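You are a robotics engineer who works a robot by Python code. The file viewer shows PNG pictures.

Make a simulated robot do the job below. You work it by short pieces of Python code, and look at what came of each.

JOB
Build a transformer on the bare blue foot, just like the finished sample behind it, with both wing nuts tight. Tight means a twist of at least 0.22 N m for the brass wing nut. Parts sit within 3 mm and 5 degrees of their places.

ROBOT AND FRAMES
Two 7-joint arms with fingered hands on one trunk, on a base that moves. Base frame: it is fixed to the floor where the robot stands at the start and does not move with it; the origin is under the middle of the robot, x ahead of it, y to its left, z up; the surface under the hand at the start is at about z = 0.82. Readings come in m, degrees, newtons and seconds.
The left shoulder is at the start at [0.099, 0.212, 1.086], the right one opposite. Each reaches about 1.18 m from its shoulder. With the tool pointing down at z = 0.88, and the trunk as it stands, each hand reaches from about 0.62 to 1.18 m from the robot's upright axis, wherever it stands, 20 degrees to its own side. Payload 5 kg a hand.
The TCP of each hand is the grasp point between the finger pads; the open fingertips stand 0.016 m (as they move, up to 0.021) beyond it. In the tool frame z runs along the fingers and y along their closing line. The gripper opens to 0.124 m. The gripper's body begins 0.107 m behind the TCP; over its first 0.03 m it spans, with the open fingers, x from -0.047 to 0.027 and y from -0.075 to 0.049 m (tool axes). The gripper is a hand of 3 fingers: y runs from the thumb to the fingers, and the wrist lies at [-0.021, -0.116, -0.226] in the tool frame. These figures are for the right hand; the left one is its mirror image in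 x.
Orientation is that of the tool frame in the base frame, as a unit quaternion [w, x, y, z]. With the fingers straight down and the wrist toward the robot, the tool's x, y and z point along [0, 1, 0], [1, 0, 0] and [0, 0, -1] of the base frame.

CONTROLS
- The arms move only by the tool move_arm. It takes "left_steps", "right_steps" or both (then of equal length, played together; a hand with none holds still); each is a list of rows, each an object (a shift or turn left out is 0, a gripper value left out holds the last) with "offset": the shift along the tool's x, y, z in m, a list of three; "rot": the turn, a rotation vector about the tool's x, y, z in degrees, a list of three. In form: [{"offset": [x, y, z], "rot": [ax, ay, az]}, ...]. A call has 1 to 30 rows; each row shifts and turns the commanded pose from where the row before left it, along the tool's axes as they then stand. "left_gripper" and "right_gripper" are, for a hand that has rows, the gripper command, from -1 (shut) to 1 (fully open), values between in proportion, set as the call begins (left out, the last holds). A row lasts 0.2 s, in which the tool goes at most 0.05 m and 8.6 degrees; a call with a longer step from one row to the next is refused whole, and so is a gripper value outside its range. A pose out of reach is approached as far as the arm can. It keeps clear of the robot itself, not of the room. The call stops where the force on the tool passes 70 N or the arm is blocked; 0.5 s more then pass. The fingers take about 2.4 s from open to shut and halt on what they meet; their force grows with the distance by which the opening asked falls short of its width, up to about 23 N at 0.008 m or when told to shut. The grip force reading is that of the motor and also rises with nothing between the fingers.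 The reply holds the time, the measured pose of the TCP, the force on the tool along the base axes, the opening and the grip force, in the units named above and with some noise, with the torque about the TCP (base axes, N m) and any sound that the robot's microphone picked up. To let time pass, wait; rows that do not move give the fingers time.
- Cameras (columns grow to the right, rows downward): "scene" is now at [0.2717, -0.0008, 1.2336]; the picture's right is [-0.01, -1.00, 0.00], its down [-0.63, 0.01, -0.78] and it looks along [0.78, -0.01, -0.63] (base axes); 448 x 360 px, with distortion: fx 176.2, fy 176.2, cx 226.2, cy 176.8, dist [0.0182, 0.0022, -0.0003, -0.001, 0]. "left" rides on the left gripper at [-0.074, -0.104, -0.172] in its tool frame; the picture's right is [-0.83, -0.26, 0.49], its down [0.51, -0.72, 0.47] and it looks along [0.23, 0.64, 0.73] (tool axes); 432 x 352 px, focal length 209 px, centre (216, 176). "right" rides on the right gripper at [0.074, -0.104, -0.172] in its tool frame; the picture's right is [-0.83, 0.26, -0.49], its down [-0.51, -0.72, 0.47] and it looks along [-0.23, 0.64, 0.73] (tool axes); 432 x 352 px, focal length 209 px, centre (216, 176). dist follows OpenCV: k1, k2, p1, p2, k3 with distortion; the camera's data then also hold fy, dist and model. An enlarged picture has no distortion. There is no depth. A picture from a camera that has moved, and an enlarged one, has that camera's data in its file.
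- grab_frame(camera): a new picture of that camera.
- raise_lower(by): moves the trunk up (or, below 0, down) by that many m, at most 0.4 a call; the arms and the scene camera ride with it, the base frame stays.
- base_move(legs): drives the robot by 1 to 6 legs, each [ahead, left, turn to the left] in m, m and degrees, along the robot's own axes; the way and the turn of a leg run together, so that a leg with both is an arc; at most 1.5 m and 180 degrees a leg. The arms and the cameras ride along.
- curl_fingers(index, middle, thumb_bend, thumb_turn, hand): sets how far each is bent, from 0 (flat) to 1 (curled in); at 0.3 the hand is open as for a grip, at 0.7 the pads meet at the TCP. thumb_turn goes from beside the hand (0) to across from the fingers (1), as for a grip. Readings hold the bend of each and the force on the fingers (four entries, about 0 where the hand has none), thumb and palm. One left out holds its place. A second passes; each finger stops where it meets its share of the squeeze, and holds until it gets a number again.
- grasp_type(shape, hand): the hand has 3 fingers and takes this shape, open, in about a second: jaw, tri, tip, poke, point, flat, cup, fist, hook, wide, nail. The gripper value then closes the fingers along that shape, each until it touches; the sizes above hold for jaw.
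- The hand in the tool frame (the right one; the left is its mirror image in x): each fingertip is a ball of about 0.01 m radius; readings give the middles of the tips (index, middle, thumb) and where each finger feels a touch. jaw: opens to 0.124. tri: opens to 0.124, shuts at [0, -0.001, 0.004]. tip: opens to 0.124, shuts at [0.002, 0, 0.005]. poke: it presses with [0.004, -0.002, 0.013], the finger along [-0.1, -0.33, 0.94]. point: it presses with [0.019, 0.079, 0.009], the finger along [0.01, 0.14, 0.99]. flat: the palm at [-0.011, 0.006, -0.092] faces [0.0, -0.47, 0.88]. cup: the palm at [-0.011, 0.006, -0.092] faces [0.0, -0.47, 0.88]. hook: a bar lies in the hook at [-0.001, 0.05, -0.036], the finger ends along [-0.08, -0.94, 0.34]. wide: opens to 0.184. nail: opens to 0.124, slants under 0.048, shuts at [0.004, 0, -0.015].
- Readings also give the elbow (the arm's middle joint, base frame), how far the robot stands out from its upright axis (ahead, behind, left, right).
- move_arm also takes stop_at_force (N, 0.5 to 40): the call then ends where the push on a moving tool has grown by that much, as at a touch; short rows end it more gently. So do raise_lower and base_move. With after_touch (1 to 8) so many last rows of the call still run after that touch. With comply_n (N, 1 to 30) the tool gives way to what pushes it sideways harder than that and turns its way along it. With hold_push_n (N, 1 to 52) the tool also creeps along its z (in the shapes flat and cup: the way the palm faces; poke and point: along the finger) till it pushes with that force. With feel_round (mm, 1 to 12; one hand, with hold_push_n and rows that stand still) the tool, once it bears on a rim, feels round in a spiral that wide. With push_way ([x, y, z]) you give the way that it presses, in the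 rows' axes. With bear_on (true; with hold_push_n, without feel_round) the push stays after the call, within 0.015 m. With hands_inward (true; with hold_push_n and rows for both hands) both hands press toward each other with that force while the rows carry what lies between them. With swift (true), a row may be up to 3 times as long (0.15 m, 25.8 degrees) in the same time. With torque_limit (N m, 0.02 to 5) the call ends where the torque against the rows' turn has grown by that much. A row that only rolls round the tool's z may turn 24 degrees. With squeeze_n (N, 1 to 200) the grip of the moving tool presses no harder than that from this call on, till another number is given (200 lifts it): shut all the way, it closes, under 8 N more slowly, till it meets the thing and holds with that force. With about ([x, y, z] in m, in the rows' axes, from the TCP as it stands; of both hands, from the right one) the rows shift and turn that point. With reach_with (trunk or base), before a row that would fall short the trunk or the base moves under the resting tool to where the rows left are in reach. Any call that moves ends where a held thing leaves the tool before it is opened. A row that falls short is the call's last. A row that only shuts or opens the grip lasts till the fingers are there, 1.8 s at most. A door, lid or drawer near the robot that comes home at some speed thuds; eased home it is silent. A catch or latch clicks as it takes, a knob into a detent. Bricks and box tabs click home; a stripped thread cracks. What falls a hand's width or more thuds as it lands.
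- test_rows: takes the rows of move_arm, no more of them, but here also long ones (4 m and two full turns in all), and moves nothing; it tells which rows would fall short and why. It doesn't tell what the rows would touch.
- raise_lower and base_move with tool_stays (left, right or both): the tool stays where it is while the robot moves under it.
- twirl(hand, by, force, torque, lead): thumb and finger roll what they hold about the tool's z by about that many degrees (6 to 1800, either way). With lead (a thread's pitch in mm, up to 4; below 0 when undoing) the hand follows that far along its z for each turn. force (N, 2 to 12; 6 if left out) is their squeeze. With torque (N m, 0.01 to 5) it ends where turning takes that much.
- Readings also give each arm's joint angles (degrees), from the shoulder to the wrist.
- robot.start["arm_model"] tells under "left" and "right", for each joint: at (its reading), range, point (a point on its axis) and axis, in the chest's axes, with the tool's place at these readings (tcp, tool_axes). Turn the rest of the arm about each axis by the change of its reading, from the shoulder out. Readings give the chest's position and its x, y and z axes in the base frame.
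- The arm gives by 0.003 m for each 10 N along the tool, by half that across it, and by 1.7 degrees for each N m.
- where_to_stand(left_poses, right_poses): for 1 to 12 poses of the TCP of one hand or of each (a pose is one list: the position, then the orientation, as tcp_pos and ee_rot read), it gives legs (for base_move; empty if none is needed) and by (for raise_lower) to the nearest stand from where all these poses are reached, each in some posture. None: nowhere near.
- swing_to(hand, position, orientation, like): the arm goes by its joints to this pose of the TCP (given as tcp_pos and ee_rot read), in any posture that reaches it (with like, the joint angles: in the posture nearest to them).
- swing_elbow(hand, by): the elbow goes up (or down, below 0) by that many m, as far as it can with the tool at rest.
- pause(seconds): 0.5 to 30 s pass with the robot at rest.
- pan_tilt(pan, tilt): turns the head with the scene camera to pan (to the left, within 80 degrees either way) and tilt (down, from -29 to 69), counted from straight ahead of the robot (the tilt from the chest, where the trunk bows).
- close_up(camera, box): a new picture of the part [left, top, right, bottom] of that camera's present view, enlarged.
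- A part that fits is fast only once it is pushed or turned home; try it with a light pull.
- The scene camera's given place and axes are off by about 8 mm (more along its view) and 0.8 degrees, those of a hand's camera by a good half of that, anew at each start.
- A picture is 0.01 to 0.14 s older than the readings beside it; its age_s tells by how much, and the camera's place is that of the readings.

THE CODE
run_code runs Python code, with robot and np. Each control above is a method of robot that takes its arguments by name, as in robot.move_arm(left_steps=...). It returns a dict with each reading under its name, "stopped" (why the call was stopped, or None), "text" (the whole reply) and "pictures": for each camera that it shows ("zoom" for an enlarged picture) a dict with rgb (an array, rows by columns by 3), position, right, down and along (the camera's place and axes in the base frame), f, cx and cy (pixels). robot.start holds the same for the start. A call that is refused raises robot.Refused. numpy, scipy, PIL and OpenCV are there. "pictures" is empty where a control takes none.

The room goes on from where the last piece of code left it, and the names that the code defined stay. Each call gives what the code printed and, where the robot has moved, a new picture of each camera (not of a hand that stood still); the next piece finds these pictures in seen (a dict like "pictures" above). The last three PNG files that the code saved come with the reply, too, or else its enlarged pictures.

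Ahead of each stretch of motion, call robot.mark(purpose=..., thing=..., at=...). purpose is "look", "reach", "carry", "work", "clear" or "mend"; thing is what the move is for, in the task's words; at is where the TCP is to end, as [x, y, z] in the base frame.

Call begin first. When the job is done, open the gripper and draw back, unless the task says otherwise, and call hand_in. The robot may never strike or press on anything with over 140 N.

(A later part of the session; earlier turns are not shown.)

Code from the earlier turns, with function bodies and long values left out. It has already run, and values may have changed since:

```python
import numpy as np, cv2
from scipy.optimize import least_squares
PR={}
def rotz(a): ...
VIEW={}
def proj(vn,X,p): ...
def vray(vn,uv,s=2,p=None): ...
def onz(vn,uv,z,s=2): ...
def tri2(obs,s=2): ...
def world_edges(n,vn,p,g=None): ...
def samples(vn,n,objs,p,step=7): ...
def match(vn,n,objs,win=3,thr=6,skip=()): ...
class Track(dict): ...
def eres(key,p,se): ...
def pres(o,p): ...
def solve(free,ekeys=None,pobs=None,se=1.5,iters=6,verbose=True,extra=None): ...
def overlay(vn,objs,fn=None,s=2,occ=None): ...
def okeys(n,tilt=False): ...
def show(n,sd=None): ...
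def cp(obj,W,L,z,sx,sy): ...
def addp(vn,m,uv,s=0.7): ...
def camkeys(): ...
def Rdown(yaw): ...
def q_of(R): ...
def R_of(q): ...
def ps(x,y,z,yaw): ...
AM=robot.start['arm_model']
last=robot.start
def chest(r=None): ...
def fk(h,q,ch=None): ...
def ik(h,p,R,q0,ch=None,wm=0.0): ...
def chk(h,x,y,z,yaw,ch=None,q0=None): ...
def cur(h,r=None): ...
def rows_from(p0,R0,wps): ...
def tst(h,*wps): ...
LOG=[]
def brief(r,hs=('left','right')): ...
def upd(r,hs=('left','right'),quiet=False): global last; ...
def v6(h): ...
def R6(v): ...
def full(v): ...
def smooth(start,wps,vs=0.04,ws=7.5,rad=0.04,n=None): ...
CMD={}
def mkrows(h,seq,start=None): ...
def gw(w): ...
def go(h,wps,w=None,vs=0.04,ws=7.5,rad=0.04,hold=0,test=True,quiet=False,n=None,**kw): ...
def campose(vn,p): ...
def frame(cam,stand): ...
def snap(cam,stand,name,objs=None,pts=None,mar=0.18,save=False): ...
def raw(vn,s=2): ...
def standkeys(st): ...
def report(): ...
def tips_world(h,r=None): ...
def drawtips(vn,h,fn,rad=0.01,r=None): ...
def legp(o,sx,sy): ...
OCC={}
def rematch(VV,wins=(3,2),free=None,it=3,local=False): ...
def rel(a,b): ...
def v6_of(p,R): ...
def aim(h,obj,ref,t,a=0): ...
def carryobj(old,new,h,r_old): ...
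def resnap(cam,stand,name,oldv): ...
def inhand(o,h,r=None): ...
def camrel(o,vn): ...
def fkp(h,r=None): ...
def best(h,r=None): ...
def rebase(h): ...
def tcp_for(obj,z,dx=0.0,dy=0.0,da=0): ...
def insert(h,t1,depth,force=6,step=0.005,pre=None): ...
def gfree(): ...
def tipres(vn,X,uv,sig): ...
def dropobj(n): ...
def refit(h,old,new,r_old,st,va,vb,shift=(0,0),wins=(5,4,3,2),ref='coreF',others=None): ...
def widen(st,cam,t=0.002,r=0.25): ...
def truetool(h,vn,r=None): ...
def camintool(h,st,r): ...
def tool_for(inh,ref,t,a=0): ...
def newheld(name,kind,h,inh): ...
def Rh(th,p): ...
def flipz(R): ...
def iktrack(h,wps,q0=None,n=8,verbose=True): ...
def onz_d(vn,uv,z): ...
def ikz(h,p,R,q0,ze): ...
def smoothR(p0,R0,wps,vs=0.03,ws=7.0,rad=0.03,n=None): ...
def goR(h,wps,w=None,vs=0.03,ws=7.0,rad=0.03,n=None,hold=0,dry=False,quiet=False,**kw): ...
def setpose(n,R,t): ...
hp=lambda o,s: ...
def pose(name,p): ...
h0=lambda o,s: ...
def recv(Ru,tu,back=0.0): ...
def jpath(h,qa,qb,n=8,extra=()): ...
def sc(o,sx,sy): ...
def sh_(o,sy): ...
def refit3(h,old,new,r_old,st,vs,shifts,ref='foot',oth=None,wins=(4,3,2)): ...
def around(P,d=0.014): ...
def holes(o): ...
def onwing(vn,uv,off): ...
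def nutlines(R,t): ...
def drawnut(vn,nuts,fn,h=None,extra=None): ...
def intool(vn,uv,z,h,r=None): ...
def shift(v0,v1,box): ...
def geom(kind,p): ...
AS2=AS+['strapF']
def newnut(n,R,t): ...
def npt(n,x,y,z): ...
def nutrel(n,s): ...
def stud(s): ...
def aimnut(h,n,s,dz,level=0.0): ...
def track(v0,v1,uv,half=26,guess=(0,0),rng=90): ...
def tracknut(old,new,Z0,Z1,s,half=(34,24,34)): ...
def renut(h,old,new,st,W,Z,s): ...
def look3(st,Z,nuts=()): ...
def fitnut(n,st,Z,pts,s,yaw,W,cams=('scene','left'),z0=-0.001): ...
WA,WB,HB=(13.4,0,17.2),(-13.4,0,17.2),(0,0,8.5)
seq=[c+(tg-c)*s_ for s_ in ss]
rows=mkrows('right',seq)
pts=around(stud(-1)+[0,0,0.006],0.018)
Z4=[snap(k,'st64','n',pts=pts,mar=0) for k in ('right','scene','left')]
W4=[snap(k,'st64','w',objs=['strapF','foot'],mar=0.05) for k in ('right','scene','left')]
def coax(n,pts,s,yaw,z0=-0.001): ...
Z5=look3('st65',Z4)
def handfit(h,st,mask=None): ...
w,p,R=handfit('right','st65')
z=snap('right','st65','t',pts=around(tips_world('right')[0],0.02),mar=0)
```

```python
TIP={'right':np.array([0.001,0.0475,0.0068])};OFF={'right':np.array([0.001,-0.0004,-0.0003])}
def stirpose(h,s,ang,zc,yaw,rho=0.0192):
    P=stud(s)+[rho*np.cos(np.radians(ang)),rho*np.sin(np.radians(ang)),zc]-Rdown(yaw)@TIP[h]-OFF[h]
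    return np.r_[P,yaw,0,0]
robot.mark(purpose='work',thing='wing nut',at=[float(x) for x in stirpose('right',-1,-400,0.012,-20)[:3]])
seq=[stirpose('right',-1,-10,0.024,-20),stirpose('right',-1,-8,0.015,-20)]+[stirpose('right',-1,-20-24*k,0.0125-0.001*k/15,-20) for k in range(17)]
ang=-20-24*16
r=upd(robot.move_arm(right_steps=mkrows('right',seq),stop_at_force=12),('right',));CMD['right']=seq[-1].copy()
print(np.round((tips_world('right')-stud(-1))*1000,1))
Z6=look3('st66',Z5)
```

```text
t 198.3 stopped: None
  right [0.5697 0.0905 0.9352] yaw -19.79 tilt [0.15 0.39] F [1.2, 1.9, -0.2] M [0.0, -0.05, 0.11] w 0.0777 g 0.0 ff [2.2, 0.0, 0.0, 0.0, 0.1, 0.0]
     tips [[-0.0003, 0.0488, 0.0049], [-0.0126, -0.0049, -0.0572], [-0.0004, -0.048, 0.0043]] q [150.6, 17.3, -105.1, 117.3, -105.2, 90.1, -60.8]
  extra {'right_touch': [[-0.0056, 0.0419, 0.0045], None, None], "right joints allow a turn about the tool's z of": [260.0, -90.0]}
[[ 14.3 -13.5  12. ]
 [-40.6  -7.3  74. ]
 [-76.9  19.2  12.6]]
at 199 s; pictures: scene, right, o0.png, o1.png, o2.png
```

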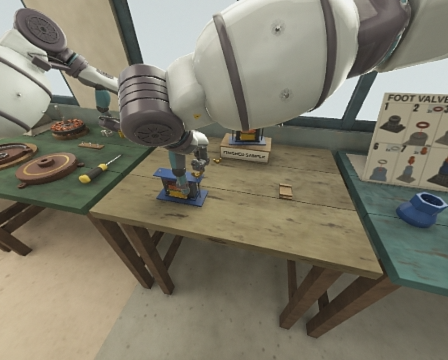

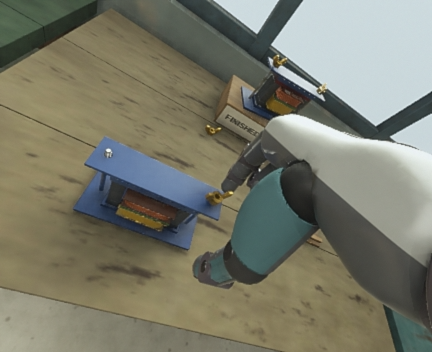

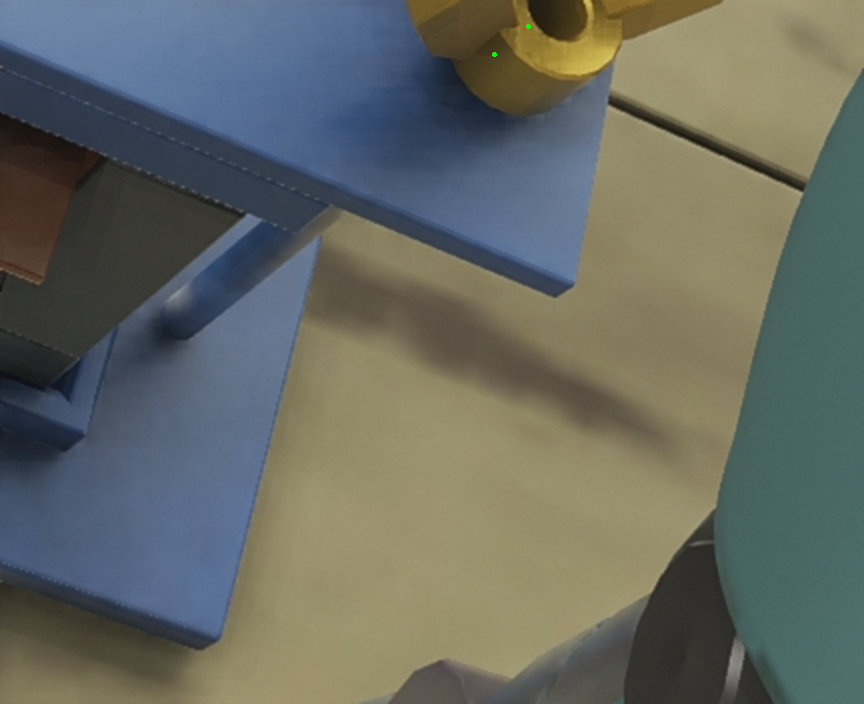

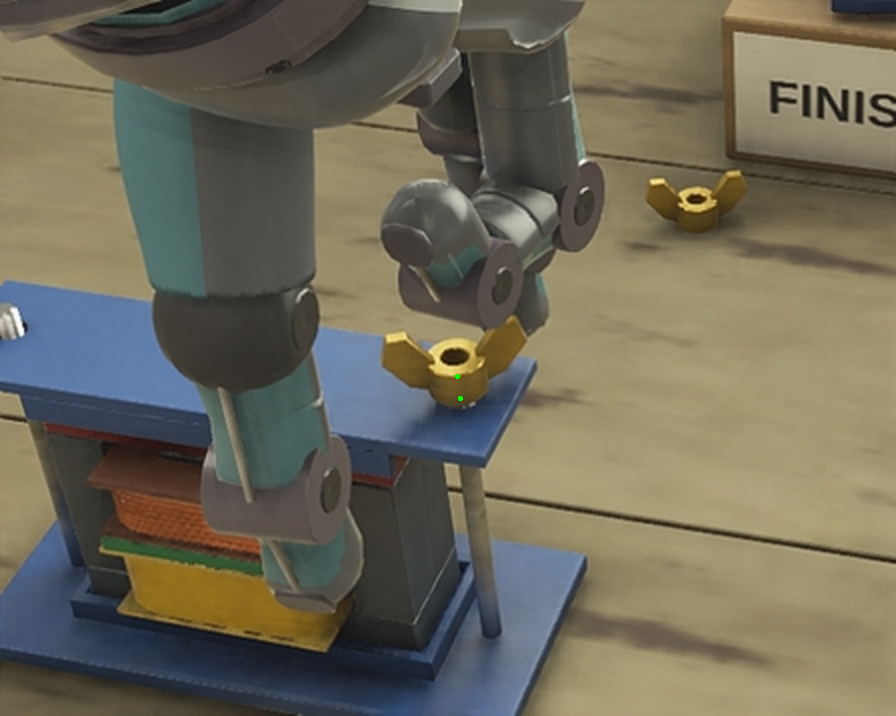

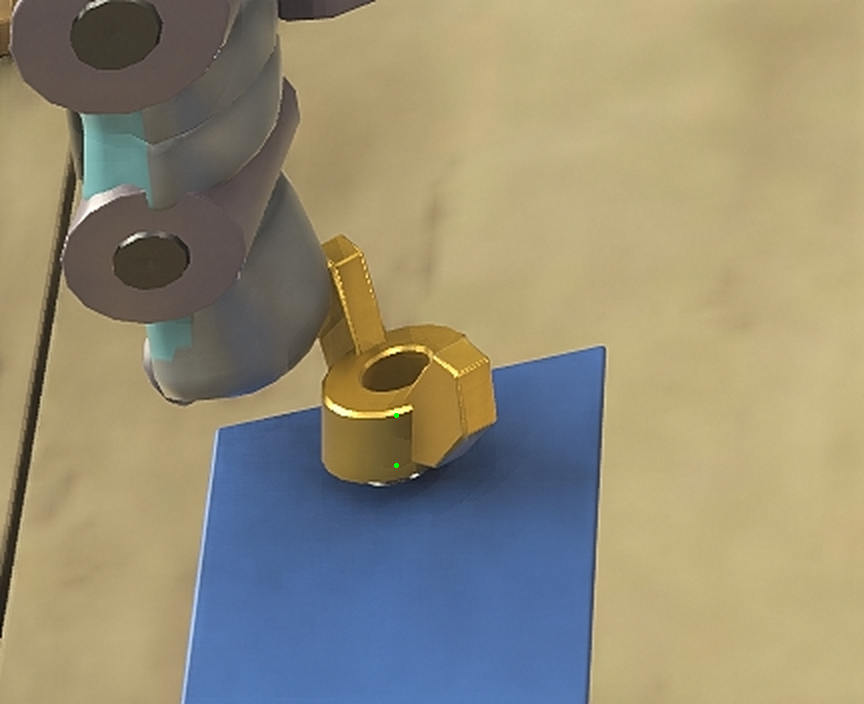

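```python
def stir(h,s,a0,da,z0,yaw,step=32,rho=0.0198,**kw):
    n=int(np.ceil(abs(da)/step-1e-6));seq=[stirpose(h,s,a0-da*k/n,z0-0.001*da/360*k/n,yaw,rho) for k in range(1,n+1)]
    r=upd(robot.move_arm(**{h+'_steps':mkrows(h,seq)},**kw),(h,))
    if r['stopped']: rebase(h)
    else: CMD[h]=seq[-1].copy()
    T=(tips_world(h)[0]-stud(s))*1000;print('tip',np.round(T,1),'ang %.1f rho %.1f'%(np.degrees(np.arctan2(T[1],T[0])),np.hypot(*T[:2])))
    return a0-da,z0-0.001*da/360
zc=0.0114
ang,zc=stir('right',-1,ang,960,zc,-20)
def zooms(st,s,cams=('right','scene','left'),yaw=None,z=-0.004):
    pts=around(stud(s)+[0,0,0.004],0.018);Zs=[snap(k,st,'n',pts=pts,mar=0) for k in cams]
    for i,v in enumerate(Zs): drawnut(v,[] if yaw is None else [(rotz(yaw),stud(s)+[0,0,z])],f'o{i}')
    return Zs
Z7=zooms('st67',-1)
```

```text
t 205.0 stopped: None
  right [0.5593 0.1248 0.9334] yaw -19.95 tilt [-0.1   0.35] F [-1.9, 1.3, -0.6] M [0.01, 0.06, 0.03] w 0.072 g 0.0 ff [2.4, 0.1, 0.1, 0.0, 0.0, 0.0]
     tips [[0.0011, 0.0464, 0.0047], [-0.0126, -0.0049, -0.0572], [-0.0004, -0.048, 0.0043]] q [150.2, 12.9, -104.3, 115.1, -104.0, 90.9, -58.7]
  extra {'right_touch': [[-0.0061, 0.0544, 0.0057], None, None], "right joints allow a turn about the tool's z of": [260.0, -90.0]}
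tip [ 2.  22.8 10.3] ang 85.0 rho 22.9
at 206 s; pictures: scene, right, o0.png, o1.png, o2.png
```

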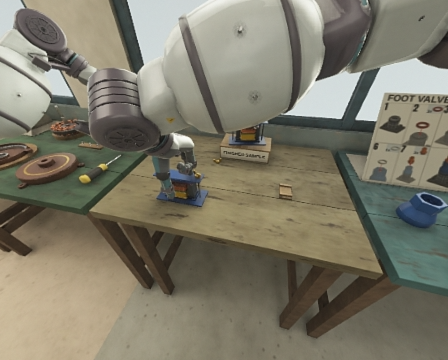

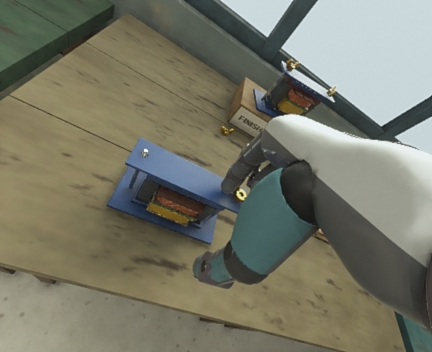

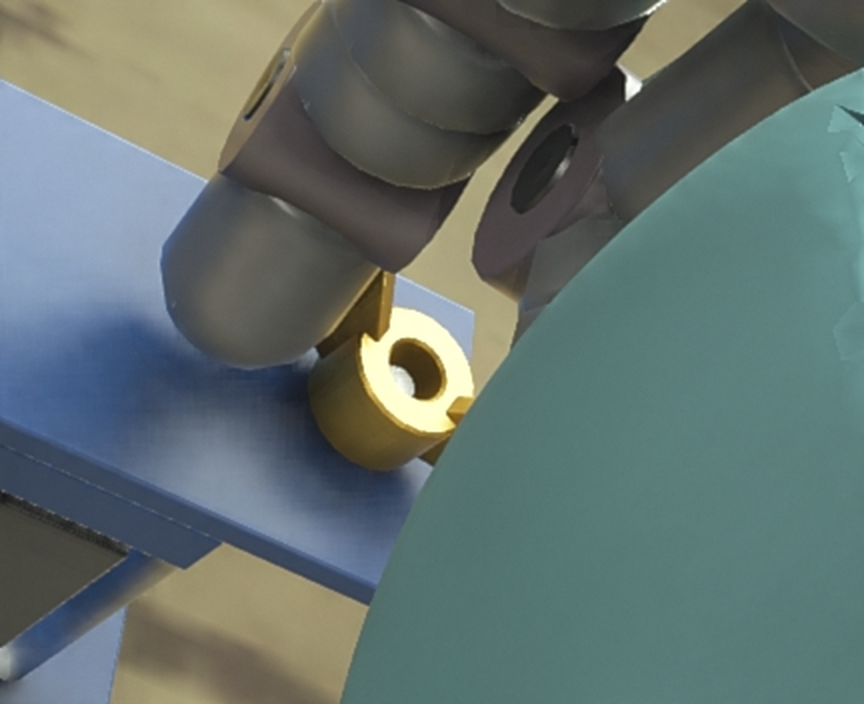

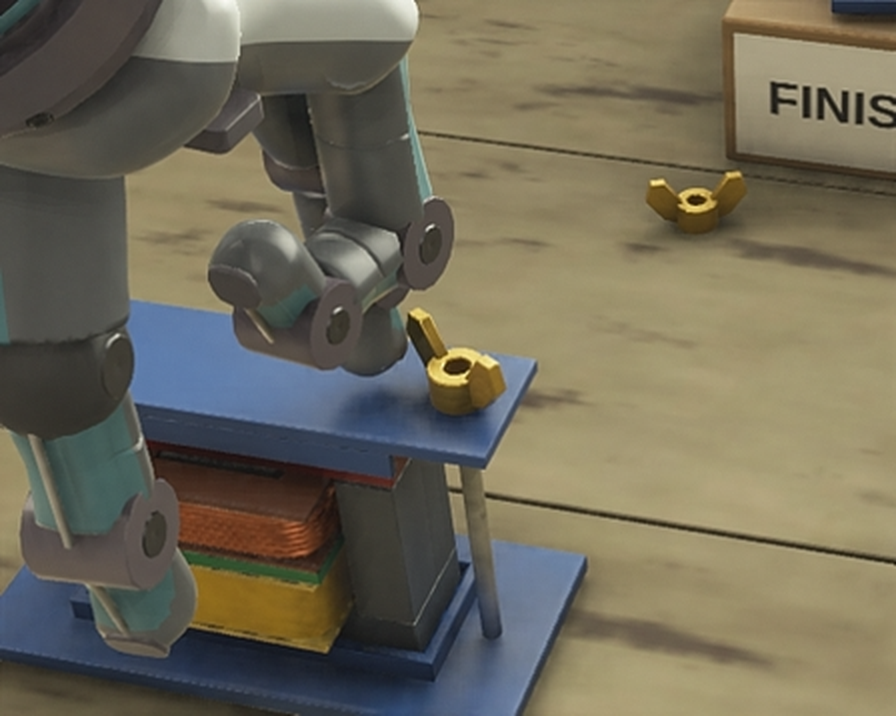

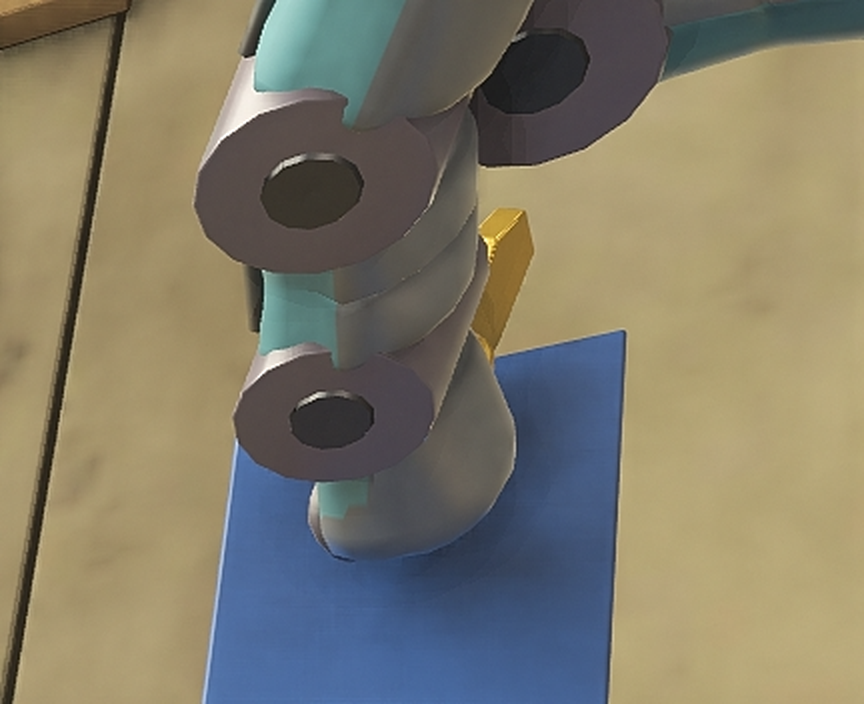

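```python
def zrim(vn,uv,rr,s):
    o,d=vray(vn,uv);S=stud(s);A=d[0]**2+d[1]**2;e=o[:2]-S[:2];B=2*e@d[:2];C=e@e-rr*rr
    t=(-B-np.sqrt(max(B*B-4*A*C,0)))/(2*A);return round(float((o[2]+t*d[2]-S[2])*1000),2)
v=Z4[2]
print('bottom',[zrim(v,u,0.0073,-1) for u in [(335,468),(350,474),(380,477),(405,473)]])
print('top',[zrim(v,u,0.0073,-1) for u in [(335,409),(350,414),(380,415),(405,409)]])
print('hole',[zrim(v,u,0.0039,-1) for u in [(370,488),(385,489),(400,486)]])
Rs,ts=pose('strapF',PR);print('strap top',(ts+Rs@np.array([0,-PR['sy'],PR['lh']+PR['pt']])-stud(-1))*1000)
x=snap('scene','st67','w',objs=['strapF','foot'],mar=0.05);OCC[x]=AS2
rematch({x:AS2},(6,4,3,2),free=[k for k in standkeys('st67') if 'scene' in k],local=True)
w,p,R=handfit('right','st67')
coax('n67',{Z7[1]:[(WB,(418,312)),(WA,(487,361)),(HB,(456,366))],Z7[0]:[(HB,(416,369))]},-1,-130,-0.0047)
drawnut(Z7[0],[pose('n67',PR)],'o0');drawnut(Z7[1],[pose('n67',PR)],'o1')
```

```text
bottom [-1.79, -1.97, -2.37, -2.62]
top [6.61, 6.53, 6.37, 6.39]
hole [-6.96, -7.08, -7.16]
strap top [-0.4933 -0.2817 -7.1772]
edge med px 0.5682801498556986 n 525
edge med px 0.3460278958805392 n 471
edge med px 0.33437556622762743 n 456
edge med px 0.3077308398812699 n 441
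edge med px 1.4693780489972679 n 658
edge med px 1.0085716525980648 n 663
edge med px 0.8009108798417188 n 662
edge med px 0.6489585907460176 n 653
edge med px 0.5020212975558438 n 629
edge med px 0.4556635095013687 n 626
edge med px 0.43302402847405425 n 621
true - cmd [ 0.1  1.  -2.1] true - read [ 0.9 -1.6 -1.4]
n67 z -4.63 yaw -134.8 res [ 1.3  2.4  0.3  0.5  0.5 -0.7  3.4  2.7]
at 206 s; pictures: o0.png, o1.png
```

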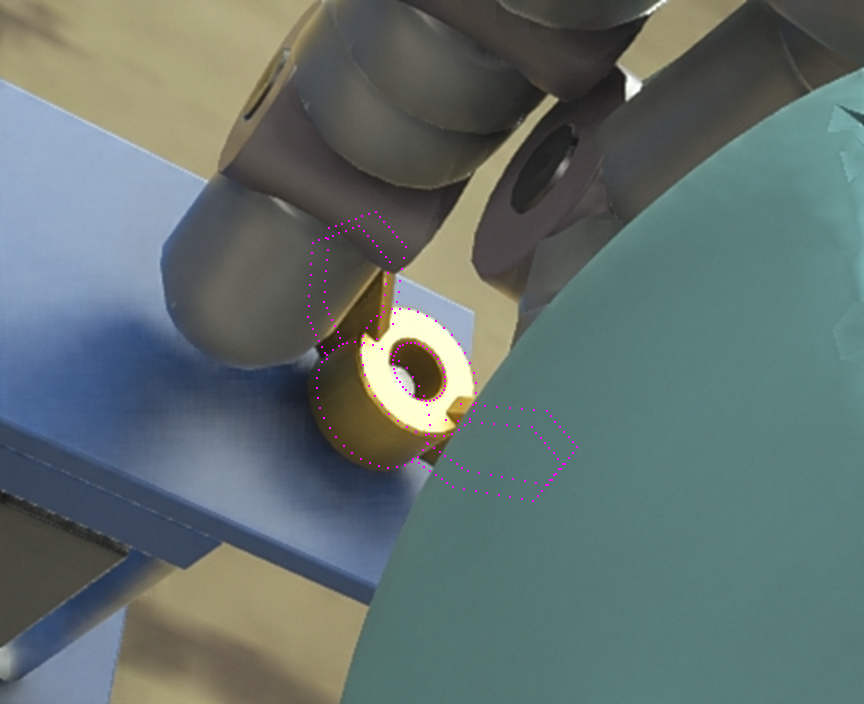

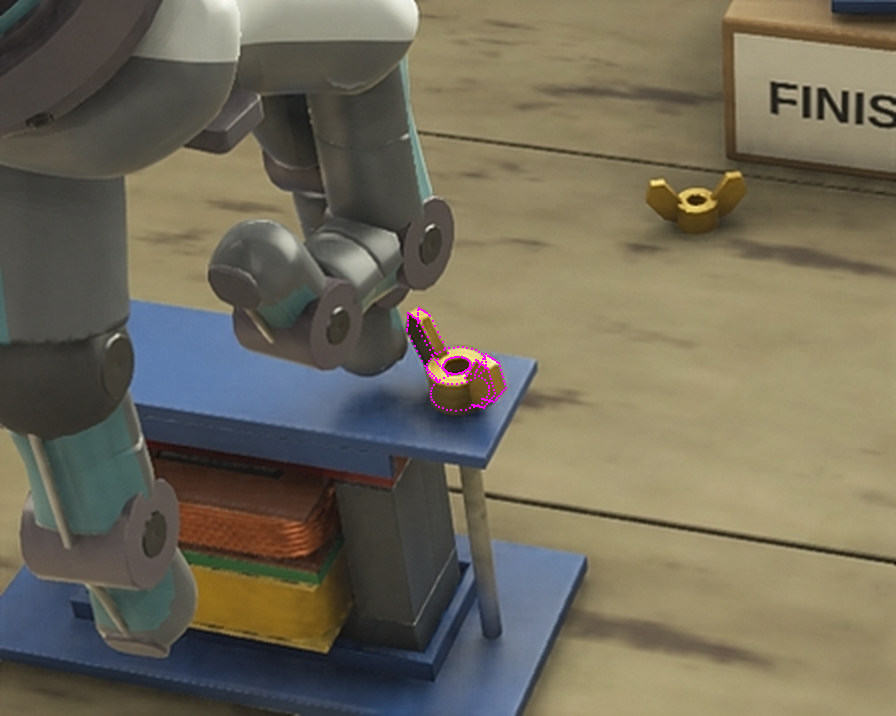

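```python
OFF['right']=np.array([0.0007,0.0,-0.001])
ang,zc=stir('right',-1,ang,320,zc+0.0003,-20,step=20,rho=0.0185,stop_at_force=6)
Z8=zooms('st68',-1)
x=snap('left','st68','w',objs=['strapF','foot'],mar=0.05);OCC[x]=AS2;widen('st68','left')
y=snap('scene','st68','w',objs=['strapF','foot'],mar=0.05);OCC[y]=AS2
rematch({x:AS2,y:AS2},(10,8,6,4,3,2),free=[k for k in standkeys('st68') if 'right' not in k],local=True)
overlay(y,AS2,'o1')
```

```text
t 210.3 stopped: None
  right [0.5466 0.1203 0.9336] yaw -19.95 tilt [-0.04  0.25] F [-3.3, -0.1, 0.5] M [-0.03, 0.02, -0.06] w 0.0722 g 0.0 ff [2.9, 0.0, 0.0, 0.1, 0.0, 0.0]
     tips [[0.0001, 0.0443, 0.0045], [-0.0126, -0.0049, -0.0572], [-0.0004, -0.048, 0.0043]] q [150.1, 13.4, -104.2, 117.0, -104.1, 91.5, -57.4]
  extra {'right_touch': [[0.0019, 0.055, 0.0024], None, None], "right joints allow a turn about the tool's z of": [260.0, -90.0]}
tip [-13.   18.1  10.7] ang 125.7 rho 22.3
edge med px 0.8685874663459809 n 1001
edge med px 0.7027266191481659 n 984
edge med px 0.5626232797327226 n 954
edge med px 0.45081271192754635 n 898
edge med px 0.41419654206487894 n 878
edge med px 0.38419573053476774 n 853
at 211 s; pictures: scene, right, o0.png, o2.png, o1.png
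```

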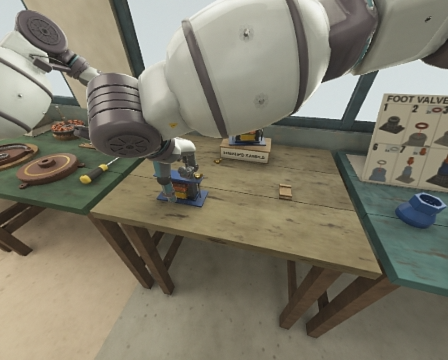

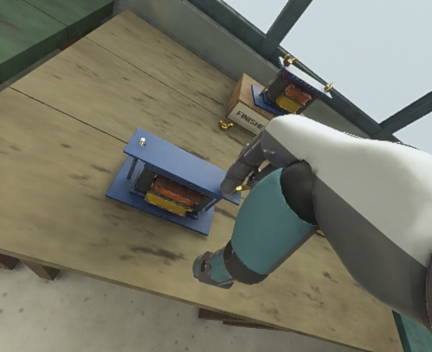

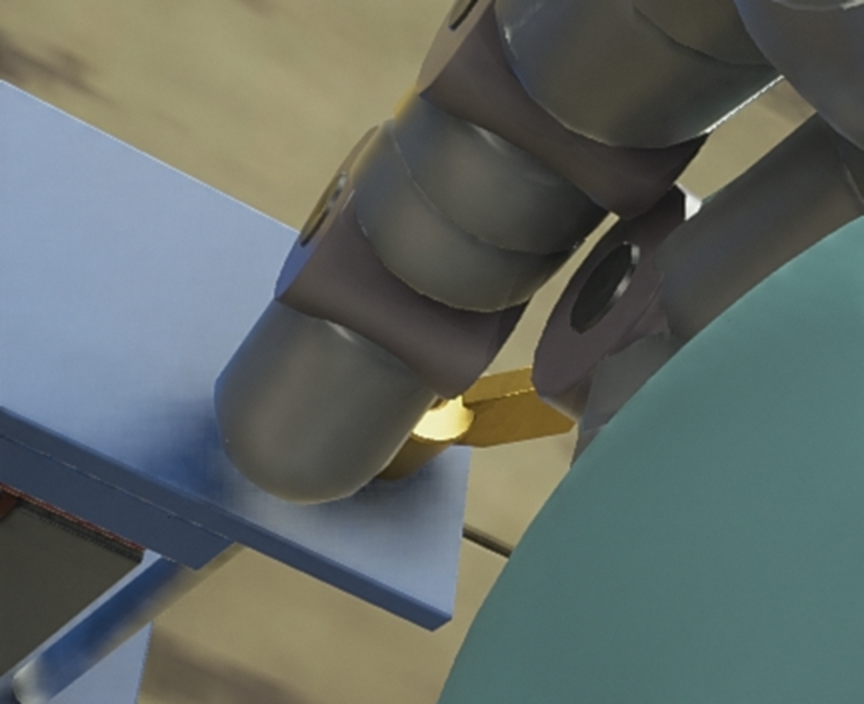

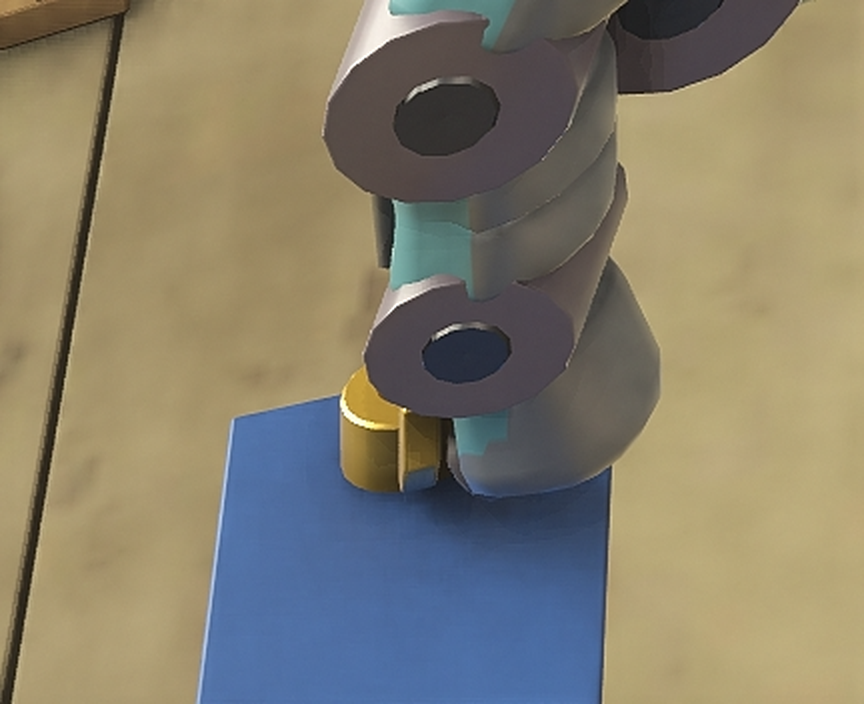

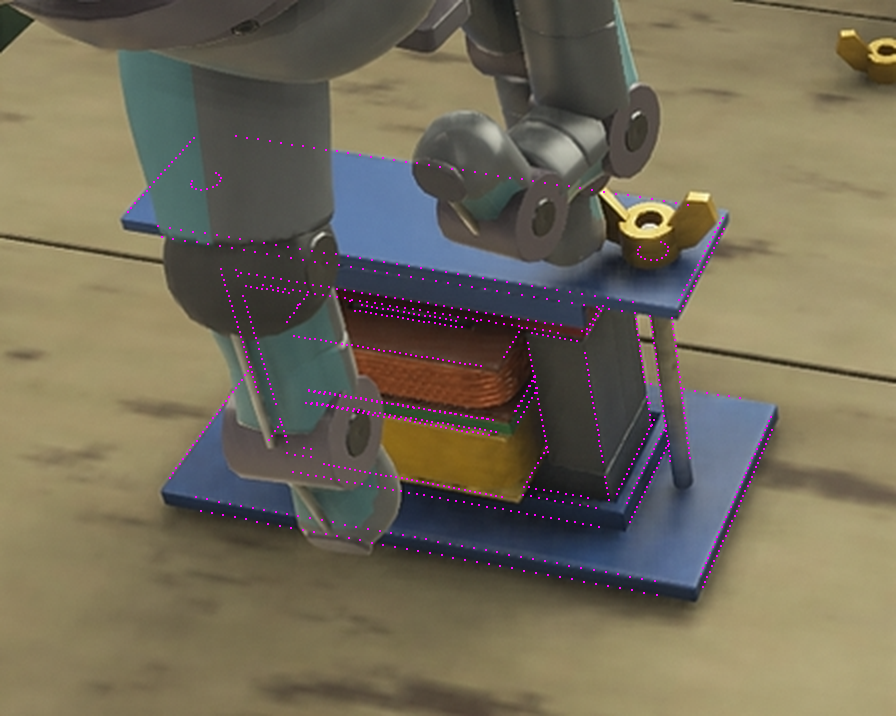

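```python
c1=np.array([0.8088,0.0387,0.8214])
zl=snap('left','st68','n1',pts=around(c1+[0,0,0.01],0.03),mar=0);zs=snap('scene','st68','n1',pts=around(c1+[0,0,0.01],0.03),mar=0);zr=snap('right','st68','n1',pts=around(c1+[0,0,0.01],0.03),mar=0)
CMDr=CMD['right'];w,p,R=handfit('right','st68')
for i,v in enumerate((zl,zs,zr)): drawnut(v,[(rotz(-80),c1)],f'o{i}')
q=np.array(last['left_joint angles'])
for P,yaws in (([0.809,0.039,0.815],(0,20,30,40)),([0.63,0.208,0.912],(30,50,70,90,30,-30,-90,-135,-160))):
    for yaw in yaws:
        q,e,pts=ik('left',np.array(P),Rdown(yaw),q);print(yaw,np.round(q),round(e,2),'elbow',np.round(pts[3],2),'wrist',np.round(pts[5],2))
print(AM['left']['range'])
```

```text
edge med px 0.8787121881607028 n 660
edge med px 0.8780039543128764 n 661
edge med px 0.7327964022953514 n 662
edge med px 0.5836401685004243 n 657
edge med px 0.3897724859587356 n 631
edge med px 0.3509647320276349 n 627
edge med px 0.31702405638245573 n 620
true - cmd [ 0.2  0.4 -3.1] true - read [ 1.1 -0.8 -2.5]
0 [ 98.  25. -56.  92.  34. -87.  50.] 0.0 elbow [0.43 0.38 0.9 ] wrist [0.69 0.06 1.04]
20 [109.  25. -73.  90.  38. -92.  77.] 0.0 elbow [0.45 0.39 0.98] wrist [0.69 0.02 1.04]
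30 [121.  25. -89.  88.  49. -91.  94.] 0.0 elbow [0.47 0.38 1.06] wrist [ 0.7  -0.    1.04]
40 [ 129.   21. -101.   85.   58.  -90.  106.] 0.0 elbow [0.48 0.35 1.11] wrist [ 0.71 -0.02  1.04]
30 [ 141.   52. -102.  123.   61.  -92.  100.] 0.0 elbow [0.33 0.57 1.17] wrist [0.52 0.17 1.14]
50 [ 148.   45. -111.  120.   70.  -98.  121.] 0.0 elbow [0.36 0.53 1.22] wrist [0.54 0.13 1.14]
70 [ 153.   39. -118.  114.   81. -101.  139.] 0.0 elbow [0.38 0.49 1.26] wrist [0.57 0.11 1.14]
90 [ 155.   33. -123.  108.   94. -103.  155.] 0.0 elbow [0.39 0.45 1.28] wrist [0.61 0.09 1.14]
30 [ 145.   52. -106.  123.   63.  -90.  102.] 0.0 elbow [0.33 0.57 1.19] wrist [0.52 0.17 1.14]
-30 [135.  64. -95. 119.  77. -58.  30.] 0.0 elbow [0.26 0.63 1.13] wrist [0.54 0.28 1.14]
-90 [127.  58. -86. 101. 120. -70. -51.] 0.02 elbow [0.3 0.6 1.1] wrist [0.65 0.32 1.14]
-135 [130.  47. -92.  88. 130. -94. -92.] 0.0 elbow [0.37 0.54 1.12] wrist [0.73 0.27 1.14]
-160 [ 141.   40. -109.   85.  135. -100. -117.] 0.0 elbow [0.4  0.5  1.19] wrist [0.75 0.23 1.14]
[[-66.0, 170.0], [-23.0, 147.0], [-147.0, 147.0], [2.0, 144.0], [-164.0, 164.0], [-115.0, 115.0], [-172.0, 172.0]]
at 211 s; pictures: o0.png, o1.png, o2.png
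```

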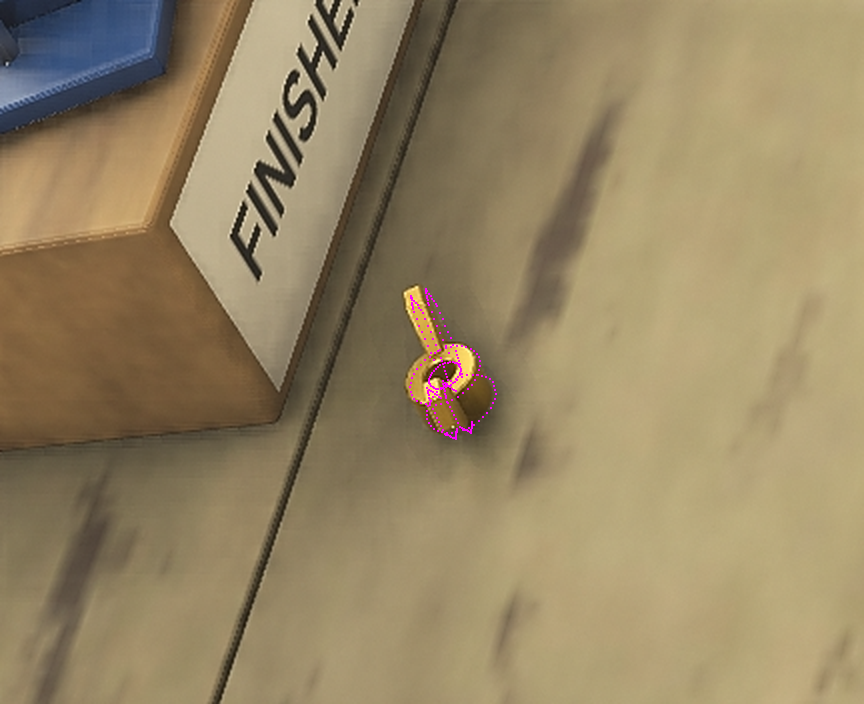

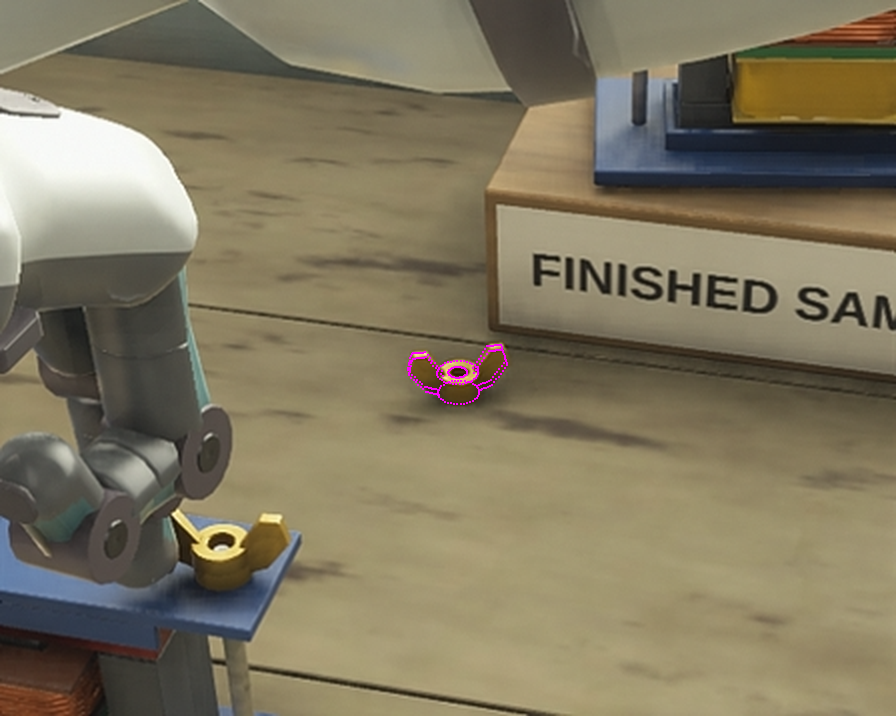

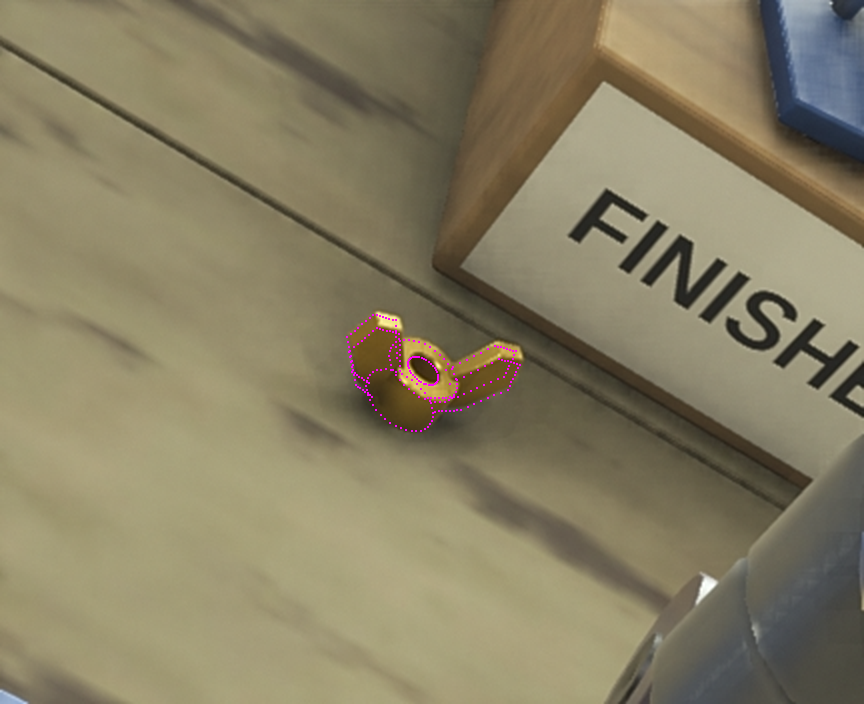

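```python
print(tri2([(zl,(441,373)),(zs,(458,372)),(zr,(424,369))]))
print('corner',tri2([(zl,(279,422)),(zs,(489,329)),(zr,(433,264))]),tri2([(zl,(147,228)),(zs,(487,190)),(zr,(596,47))]))
print(onz(zl,(5,450),0.8214))
prev=None
for L in LOG:
    if 'left_tcp_pos' not in L: continue
    p=np.array(L['left_tcp_pos'])
    if prev is None or np.linalg.norm(p-prev)>0.06:
        R=R_of(L['left_ee_rot']);print(L.get('t'),p,'yaw %.0f'%np.degrees(np.arctan2(R[1,1],R[0,1])),'z',np.round(R[2,2],2),'elbow',L['left_elbow']);prev=p
```

```text
(array([0.8092, 0.0385, 0.8301]), [0.4, 0.3, 0.1])
corner (array([0.8496, 0.0289, 0.8217]), [0.1, 0.3, 0.4]) (array([0.8507, 0.0285, 0.879 ]), [0.3, 0.2, 0.4])
[0.9196 0.0117 0.8214]
1.7 [0.5739 0.2966 1.1576] yaw 0 z -1.0 elbow [0.321, 0.5878, 1.0603]
4.9 [0.6143 0.3071 0.9257] yaw -81 z -1.0 elbow [0.2644, 0.6072, 0.9585]
6.3 [0.6159 0.3068 0.863 ] yaw -81 z -1.0 elbow [0.2475, 0.6099, 0.9373]
13.9 [0.6138 0.1498 0.8902] yaw -13 z -1.0 elbow [0.3188, 0.5603, 0.9447]
22.7 [0.7295 0.1285 0.8686] yaw -29 z -1.0 elbow [0.3613, 0.5137, 0.9337]
28.9 [0.6199 0.1449 0.9156] yaw -13 z -1.0 elbow [0.3324, 0.5516, 0.9537]
37.8 [0.8218 0.2343 0.8869] yaw -92 z -1.0 elbow [0.4334, 0.4378, 0.9867]
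96.5 [0.7776 0.2113 0.9627] yaw -75 z -1.0 elbow [0.4053, 0.4836, 0.991]
103.2 [0.7734 0.2836 0.8589] yaw -90 z -1.0 elbow [0.383, 0.493, 0.9517]
112.3 [0.7276 0.1834 0.8467] yaw -103 z -1.0 elbow [0.3926, 0.4673, 0.9271]
127.7 [0.7586 0.1905 1.0185] yaw 0 z -0.0 elbow [0.2511, 0.5493, 0.8385]
142.5 [0.7763 0.3297 1.0013] yaw -65 z -1.0 elbow [0.3714, 0.5288, 1.0055]
at 211 s; pictures: none, as the robot has not moved
```

```python
robot.mark(purpose='clear',thing='wing nut',at=[0.56,-0.13,0.965])
c=CMD['right'].copy()
go('right',[c+np.r_[-0.003,0,0.035,0,0,0],(0.56,-0.13,0.968,20)],rad=0.012,vs=0.035)
q0=np.array(last['left_joint angles'])
qh,e,m,pts=ikz('left',np.array([0.809,0.039,0.885]),Rdown(30),np.array([125,25,-92,88,50,-91,94.]),1.12);print(np.round(qh),e,m,np.round(pts[3],2))
jpath('left',q0,qh,8,extra=([-0.074,-0.104,-0.172],[0,0.05,0.015],[0,-0.05,0.015]))
print(np.round(fk('right',np.array(last['right_joint angles']))[2],2))
```

```text
t 213.7 stopped: None
  right [ 0.562  -0.1284  0.9681] yaw 20.11 tilt [0.23 0.12] F [0.7, -0.5, -0.2] M [0.02, 0.02, 0.03] w 0.075 g 0.0 ff [0.1, 0.1, 0.0, 0.1, 0.1, 0.1]
     tips [[-0.0004, 0.0468, 0.0053], [-0.0126, -0.0049, -0.0572], [-0.0004, -0.048, 0.0043]] q [149.0, 57.9, -101.7, 130.7, -106.7, 66.2, -121.5]
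  extra {"right joints allow a turn about the tool's z of": [320.0, -30.0]}
  cmd-meas mm [-2.  -1.6 -0.1] [-0.11 -0.12  0.23]
[130.  25. -93.  89.  57. -91.  94.] 5.456656360417751e-12 23.958911780006673 [0.47 0.38 1.12]
tcp [0.778 0.331 1.001] z [ 0.  0. -1.] knuckle [0.81 0.27 1.05] wrist [0.75 0.44 1.23] elbow [0.37 0.53 1.01] [0.67 0.39 1.17] [0.8  0.29 0.99] [0.76 0.38 0.99]
tcp [0.779 0.282 0.986] z [-0.13  0.05 -0.99] knuckle [0.83 0.22 1.03] wrist [0.76 0.38 1.22] elbow [0.39 0.51 1.02] [0.68 0.31 1.17] [0.81 0.24 0.97] [0.75 0.32 0.98]
tcp [0.779 0.236 0.971] z [-0.24  0.08 -0.97] knuckle [0.84 0.19 1.  ] wrist [0.76 0.31 1.21] elbow [0.4  0.49 1.03] [0.7  0.24 1.17] [0.81 0.2  0.95] [0.74 0.27 0.97]
tcp [0.781 0.192 0.956] z [-0.3   0.08 -0.95] knuckle [0.85 0.15 0.98] wrist [0.76 0.25 1.2 ] elbow [0.42 0.48 1.04] [0.71 0.16 1.16] [0.82 0.17 0.93] [0.73 0.22 0.96]
tcp [0.783 0.151 0.94 ] z [-0.32  0.07 -0.94] knuckle [0.86 0.13 0.96] wrist [0.76 0.19 1.19] elbow [0.43 0.46 1.06] [0.72 0.1  1.14] [0.82 0.14 0.91] [0.73 0.17 0.94]
tcp [0.787 0.115 0.924] z [-0.3   0.05 -0.95] knuckle [0.87 0.11 0.95] wrist [0.75 0.13 1.18] elbow [0.45 0.44 1.07] [0.74 0.04 1.12] [0.83 0.11 0.89] [0.73 0.12 0.93]
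tcp [0.793 0.084 0.909] z [-0.24  0.03 -0.97] knuckle [0.87 0.09 0.94] wrist [0.73 0.08 1.16] elbow [0.46 0.42 1.09] [ 0.75 -0.01  1.1 ] [0.84 0.09 0.88] [0.74 0.08 0.91]
tcp [0.8   0.059 0.896] z [-0.14  0.01 -0.99] knuckle [0.87 0.08 0.94] wrist [0.72 0.04 1.13] elbow [0.46 0.4  1.1 ] [ 0.75 -0.05  1.07] [0.84 0.08 0.87] [0.75 0.04 0.89]
tcp [0.809 0.039 0.885] z [-0.  0. -1.] knuckle [0.87 0.07 0.93] wrist [ 0.7  -0.    1.11] elbow [0.47 0.38 1.12] [ 0.76 -0.08  1.06] [0.85 0.06 0.87] [0.77 0.01 0.87]
[[ 0.02 -0.13  1.09]
 [ 0.02 -0.21  1.09]
 [ 0.09 -0.33  1.12]
 [ 0.29 -0.6   1.2 ]
 [ 0.37 -0.47  1.2 ]
 [ 0.46 -0.19  1.19]
 [ 0.49 -0.18  1.15]]
at 214 s; pictures: scene, right
```

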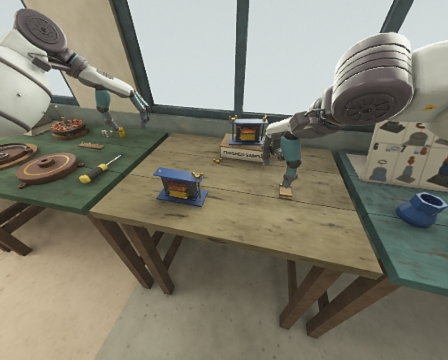

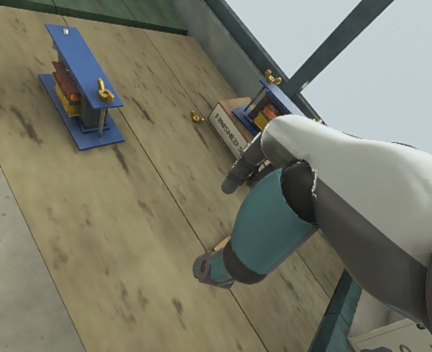

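```python
robot.mark(purpose='reach',thing='wing nut',at=[0.807,0.042,0.815])
g=np.array([0.8092,0.0385,0.885])-Rdown(30)@np.array([-0.004,-0.001,0])
r=upd(robot.swing_to(hand='left',position=[float(x) for x in g],orientation=list(map(float,q_of(Rdown(30)))),like=[float(x) for x in qh]),('left',))
print(r['left_elbow'])
r=upd(robot.grasp_type(shape='nail',hand='left'),('left',))
CMD['left']=np.r_[g,30,0,0]
c1=np.array([0.8092,0.0385,0.8214]);N1=(rotz(-77),c1)
a=snap('left','st69','n',pts=around(c1+[0,0,0.01],0.02),mar=0);drawnut(a,[N1],'o0')
b=snap('right','st69','n',pts=around(c1+[0,0,0.04],0.06),mar=0);drawnut(b,[N1],'o1','left')
```

```text
t 217.4 stopped: None
  left [0.8076 0.0423 0.8853] yaw 30.25 tilt [ 0.1  -0.06] F [0.3, -1.3, -0.5] M [0.0, -0.01, 0.05] w 0.0632 g 0.1 ff [0.1, 0.1, 0.0, 0.0, 0.0, 0.0]
     tips [[-0.0086, 0.0423, 0.0043], [0.0167, 0.0425, 0.0054], [-0.0003, -0.0438, 0.0037]] q [126.7, 25.0, -88.8, 88.8, 53.6, -93.5, 92.3]
[0.4694, 0.383, 1.0962]
t 218.3 stopped: None
  left [0.8075 0.0423 0.8852] yaw 30.16 tilt [0. 0.] F [0.0, -0.4, 0.3] M [0.02, 0.05, 0.04] w 0.1104 g 0.0 ff [0.0, 0.0, 0.1, 0.1, 0.0, 0.0]
     tips [[0.0005, 0.0698, 0.0022], [0.0134, -0.004, -0.0539], [0.0005, -0.0713, 0.0023]] q [126.7, 25.0, -88.8, 88.8, 53.6, -93.5, 92.2]
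at 219 s; pictures: scene, left, o0.png, o1.png
```

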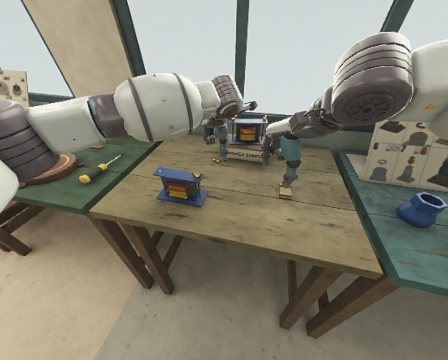

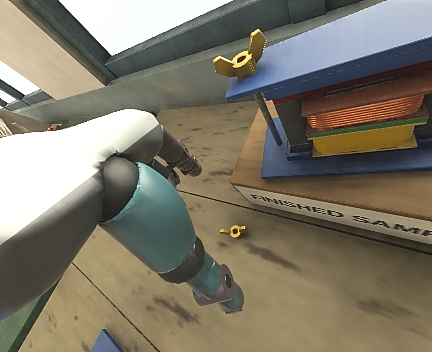

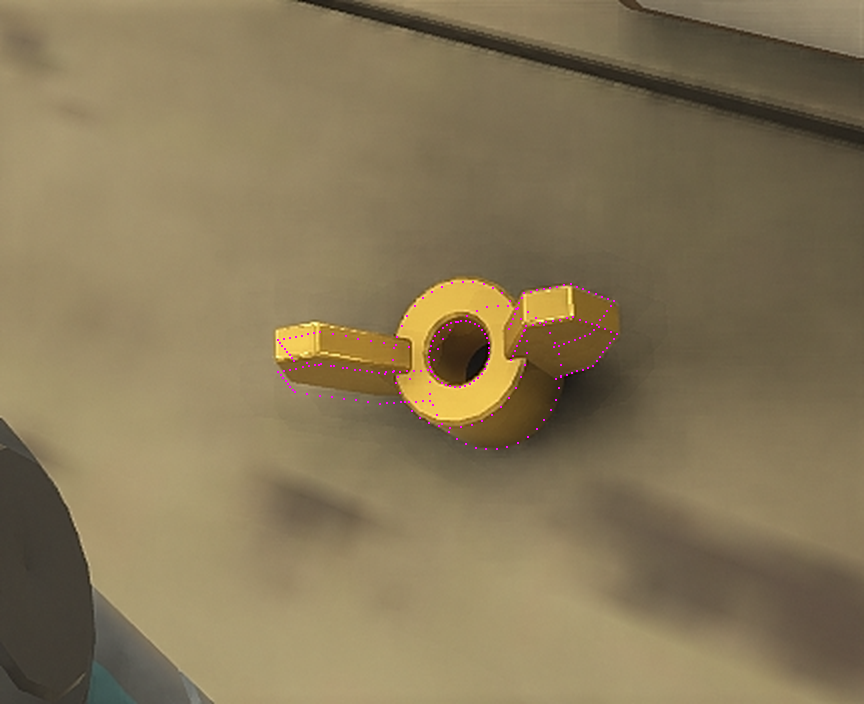

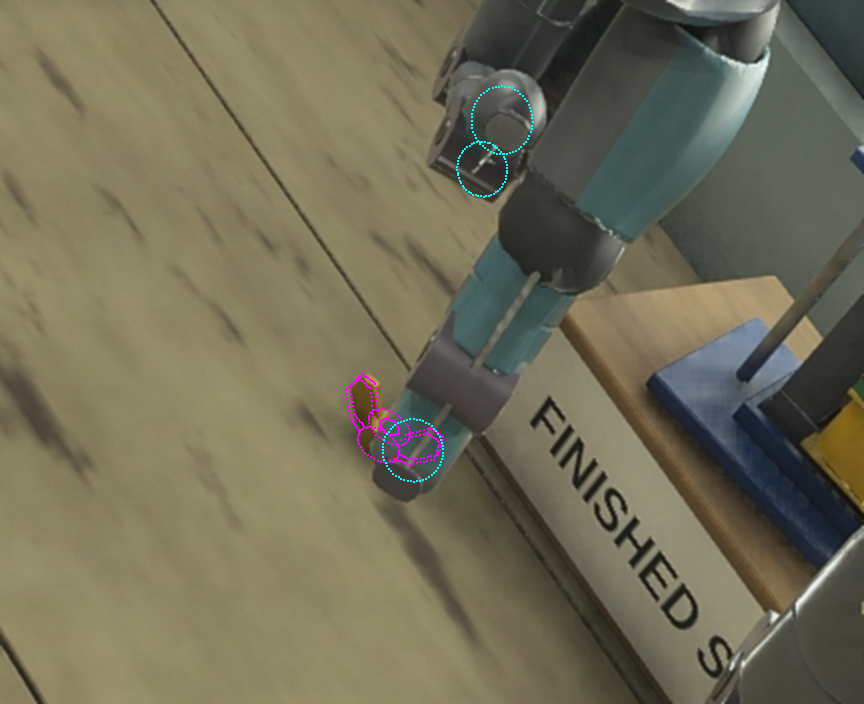

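```python
r=go('left',[(g[0],g[1],0.8405,30)],w=0.027,n=7,hold=2);print(r['left_elbow'])
a=snap('left','st70','n',pts=around(c1+[0,0,0.012],0.020),mar=0);drawnut(a,[N1],'o0','left')
b=snap('right','st70','n',pts=around(c1+[0,0,0.02],0.035),mar=0);drawnut(b,[N1],'o1','left')
c=snap('scene','st70','n',pts=around(c1+[0,0,0.02],0.035),mar=0);drawnut(c,[N1],'o2','left')
```

```text
t 220.9 stopped: None
  left [0.808  0.0419 0.8399] yaw 30.16 tilt [0. 0.] F [0.1, 0.2, 0.9] M [-0.07, -0.03, 0.0] w 0.0282 g 0.0 ff [0.0, 0.0, 0.0, 0.0, 0.0, 0.0]
     tips [[-0.0034, 0.0218, -0.0147], [0.0128, -0.0037, -0.0571], [-0.0025, -0.026, -0.0164]] q [123.9, 25.0, -90.2, 88.7, 51.2, -91.3, 93.7]
  extra {'left_mean force': [-0.41, 0.23, 0.21], 'right_mean force': [-0.16, -0.08, 0.29], "left joints allow a turn about the tool's z of": [190.0, -110.0]}
  cmd-meas mm [0.1 0.6 0.6] [-0.16  0.    0.  ]
[0.4673, 0.381, 1.0758]
at 221 s; pictures: scene, left, o0.png, o1.png, o2.png
```

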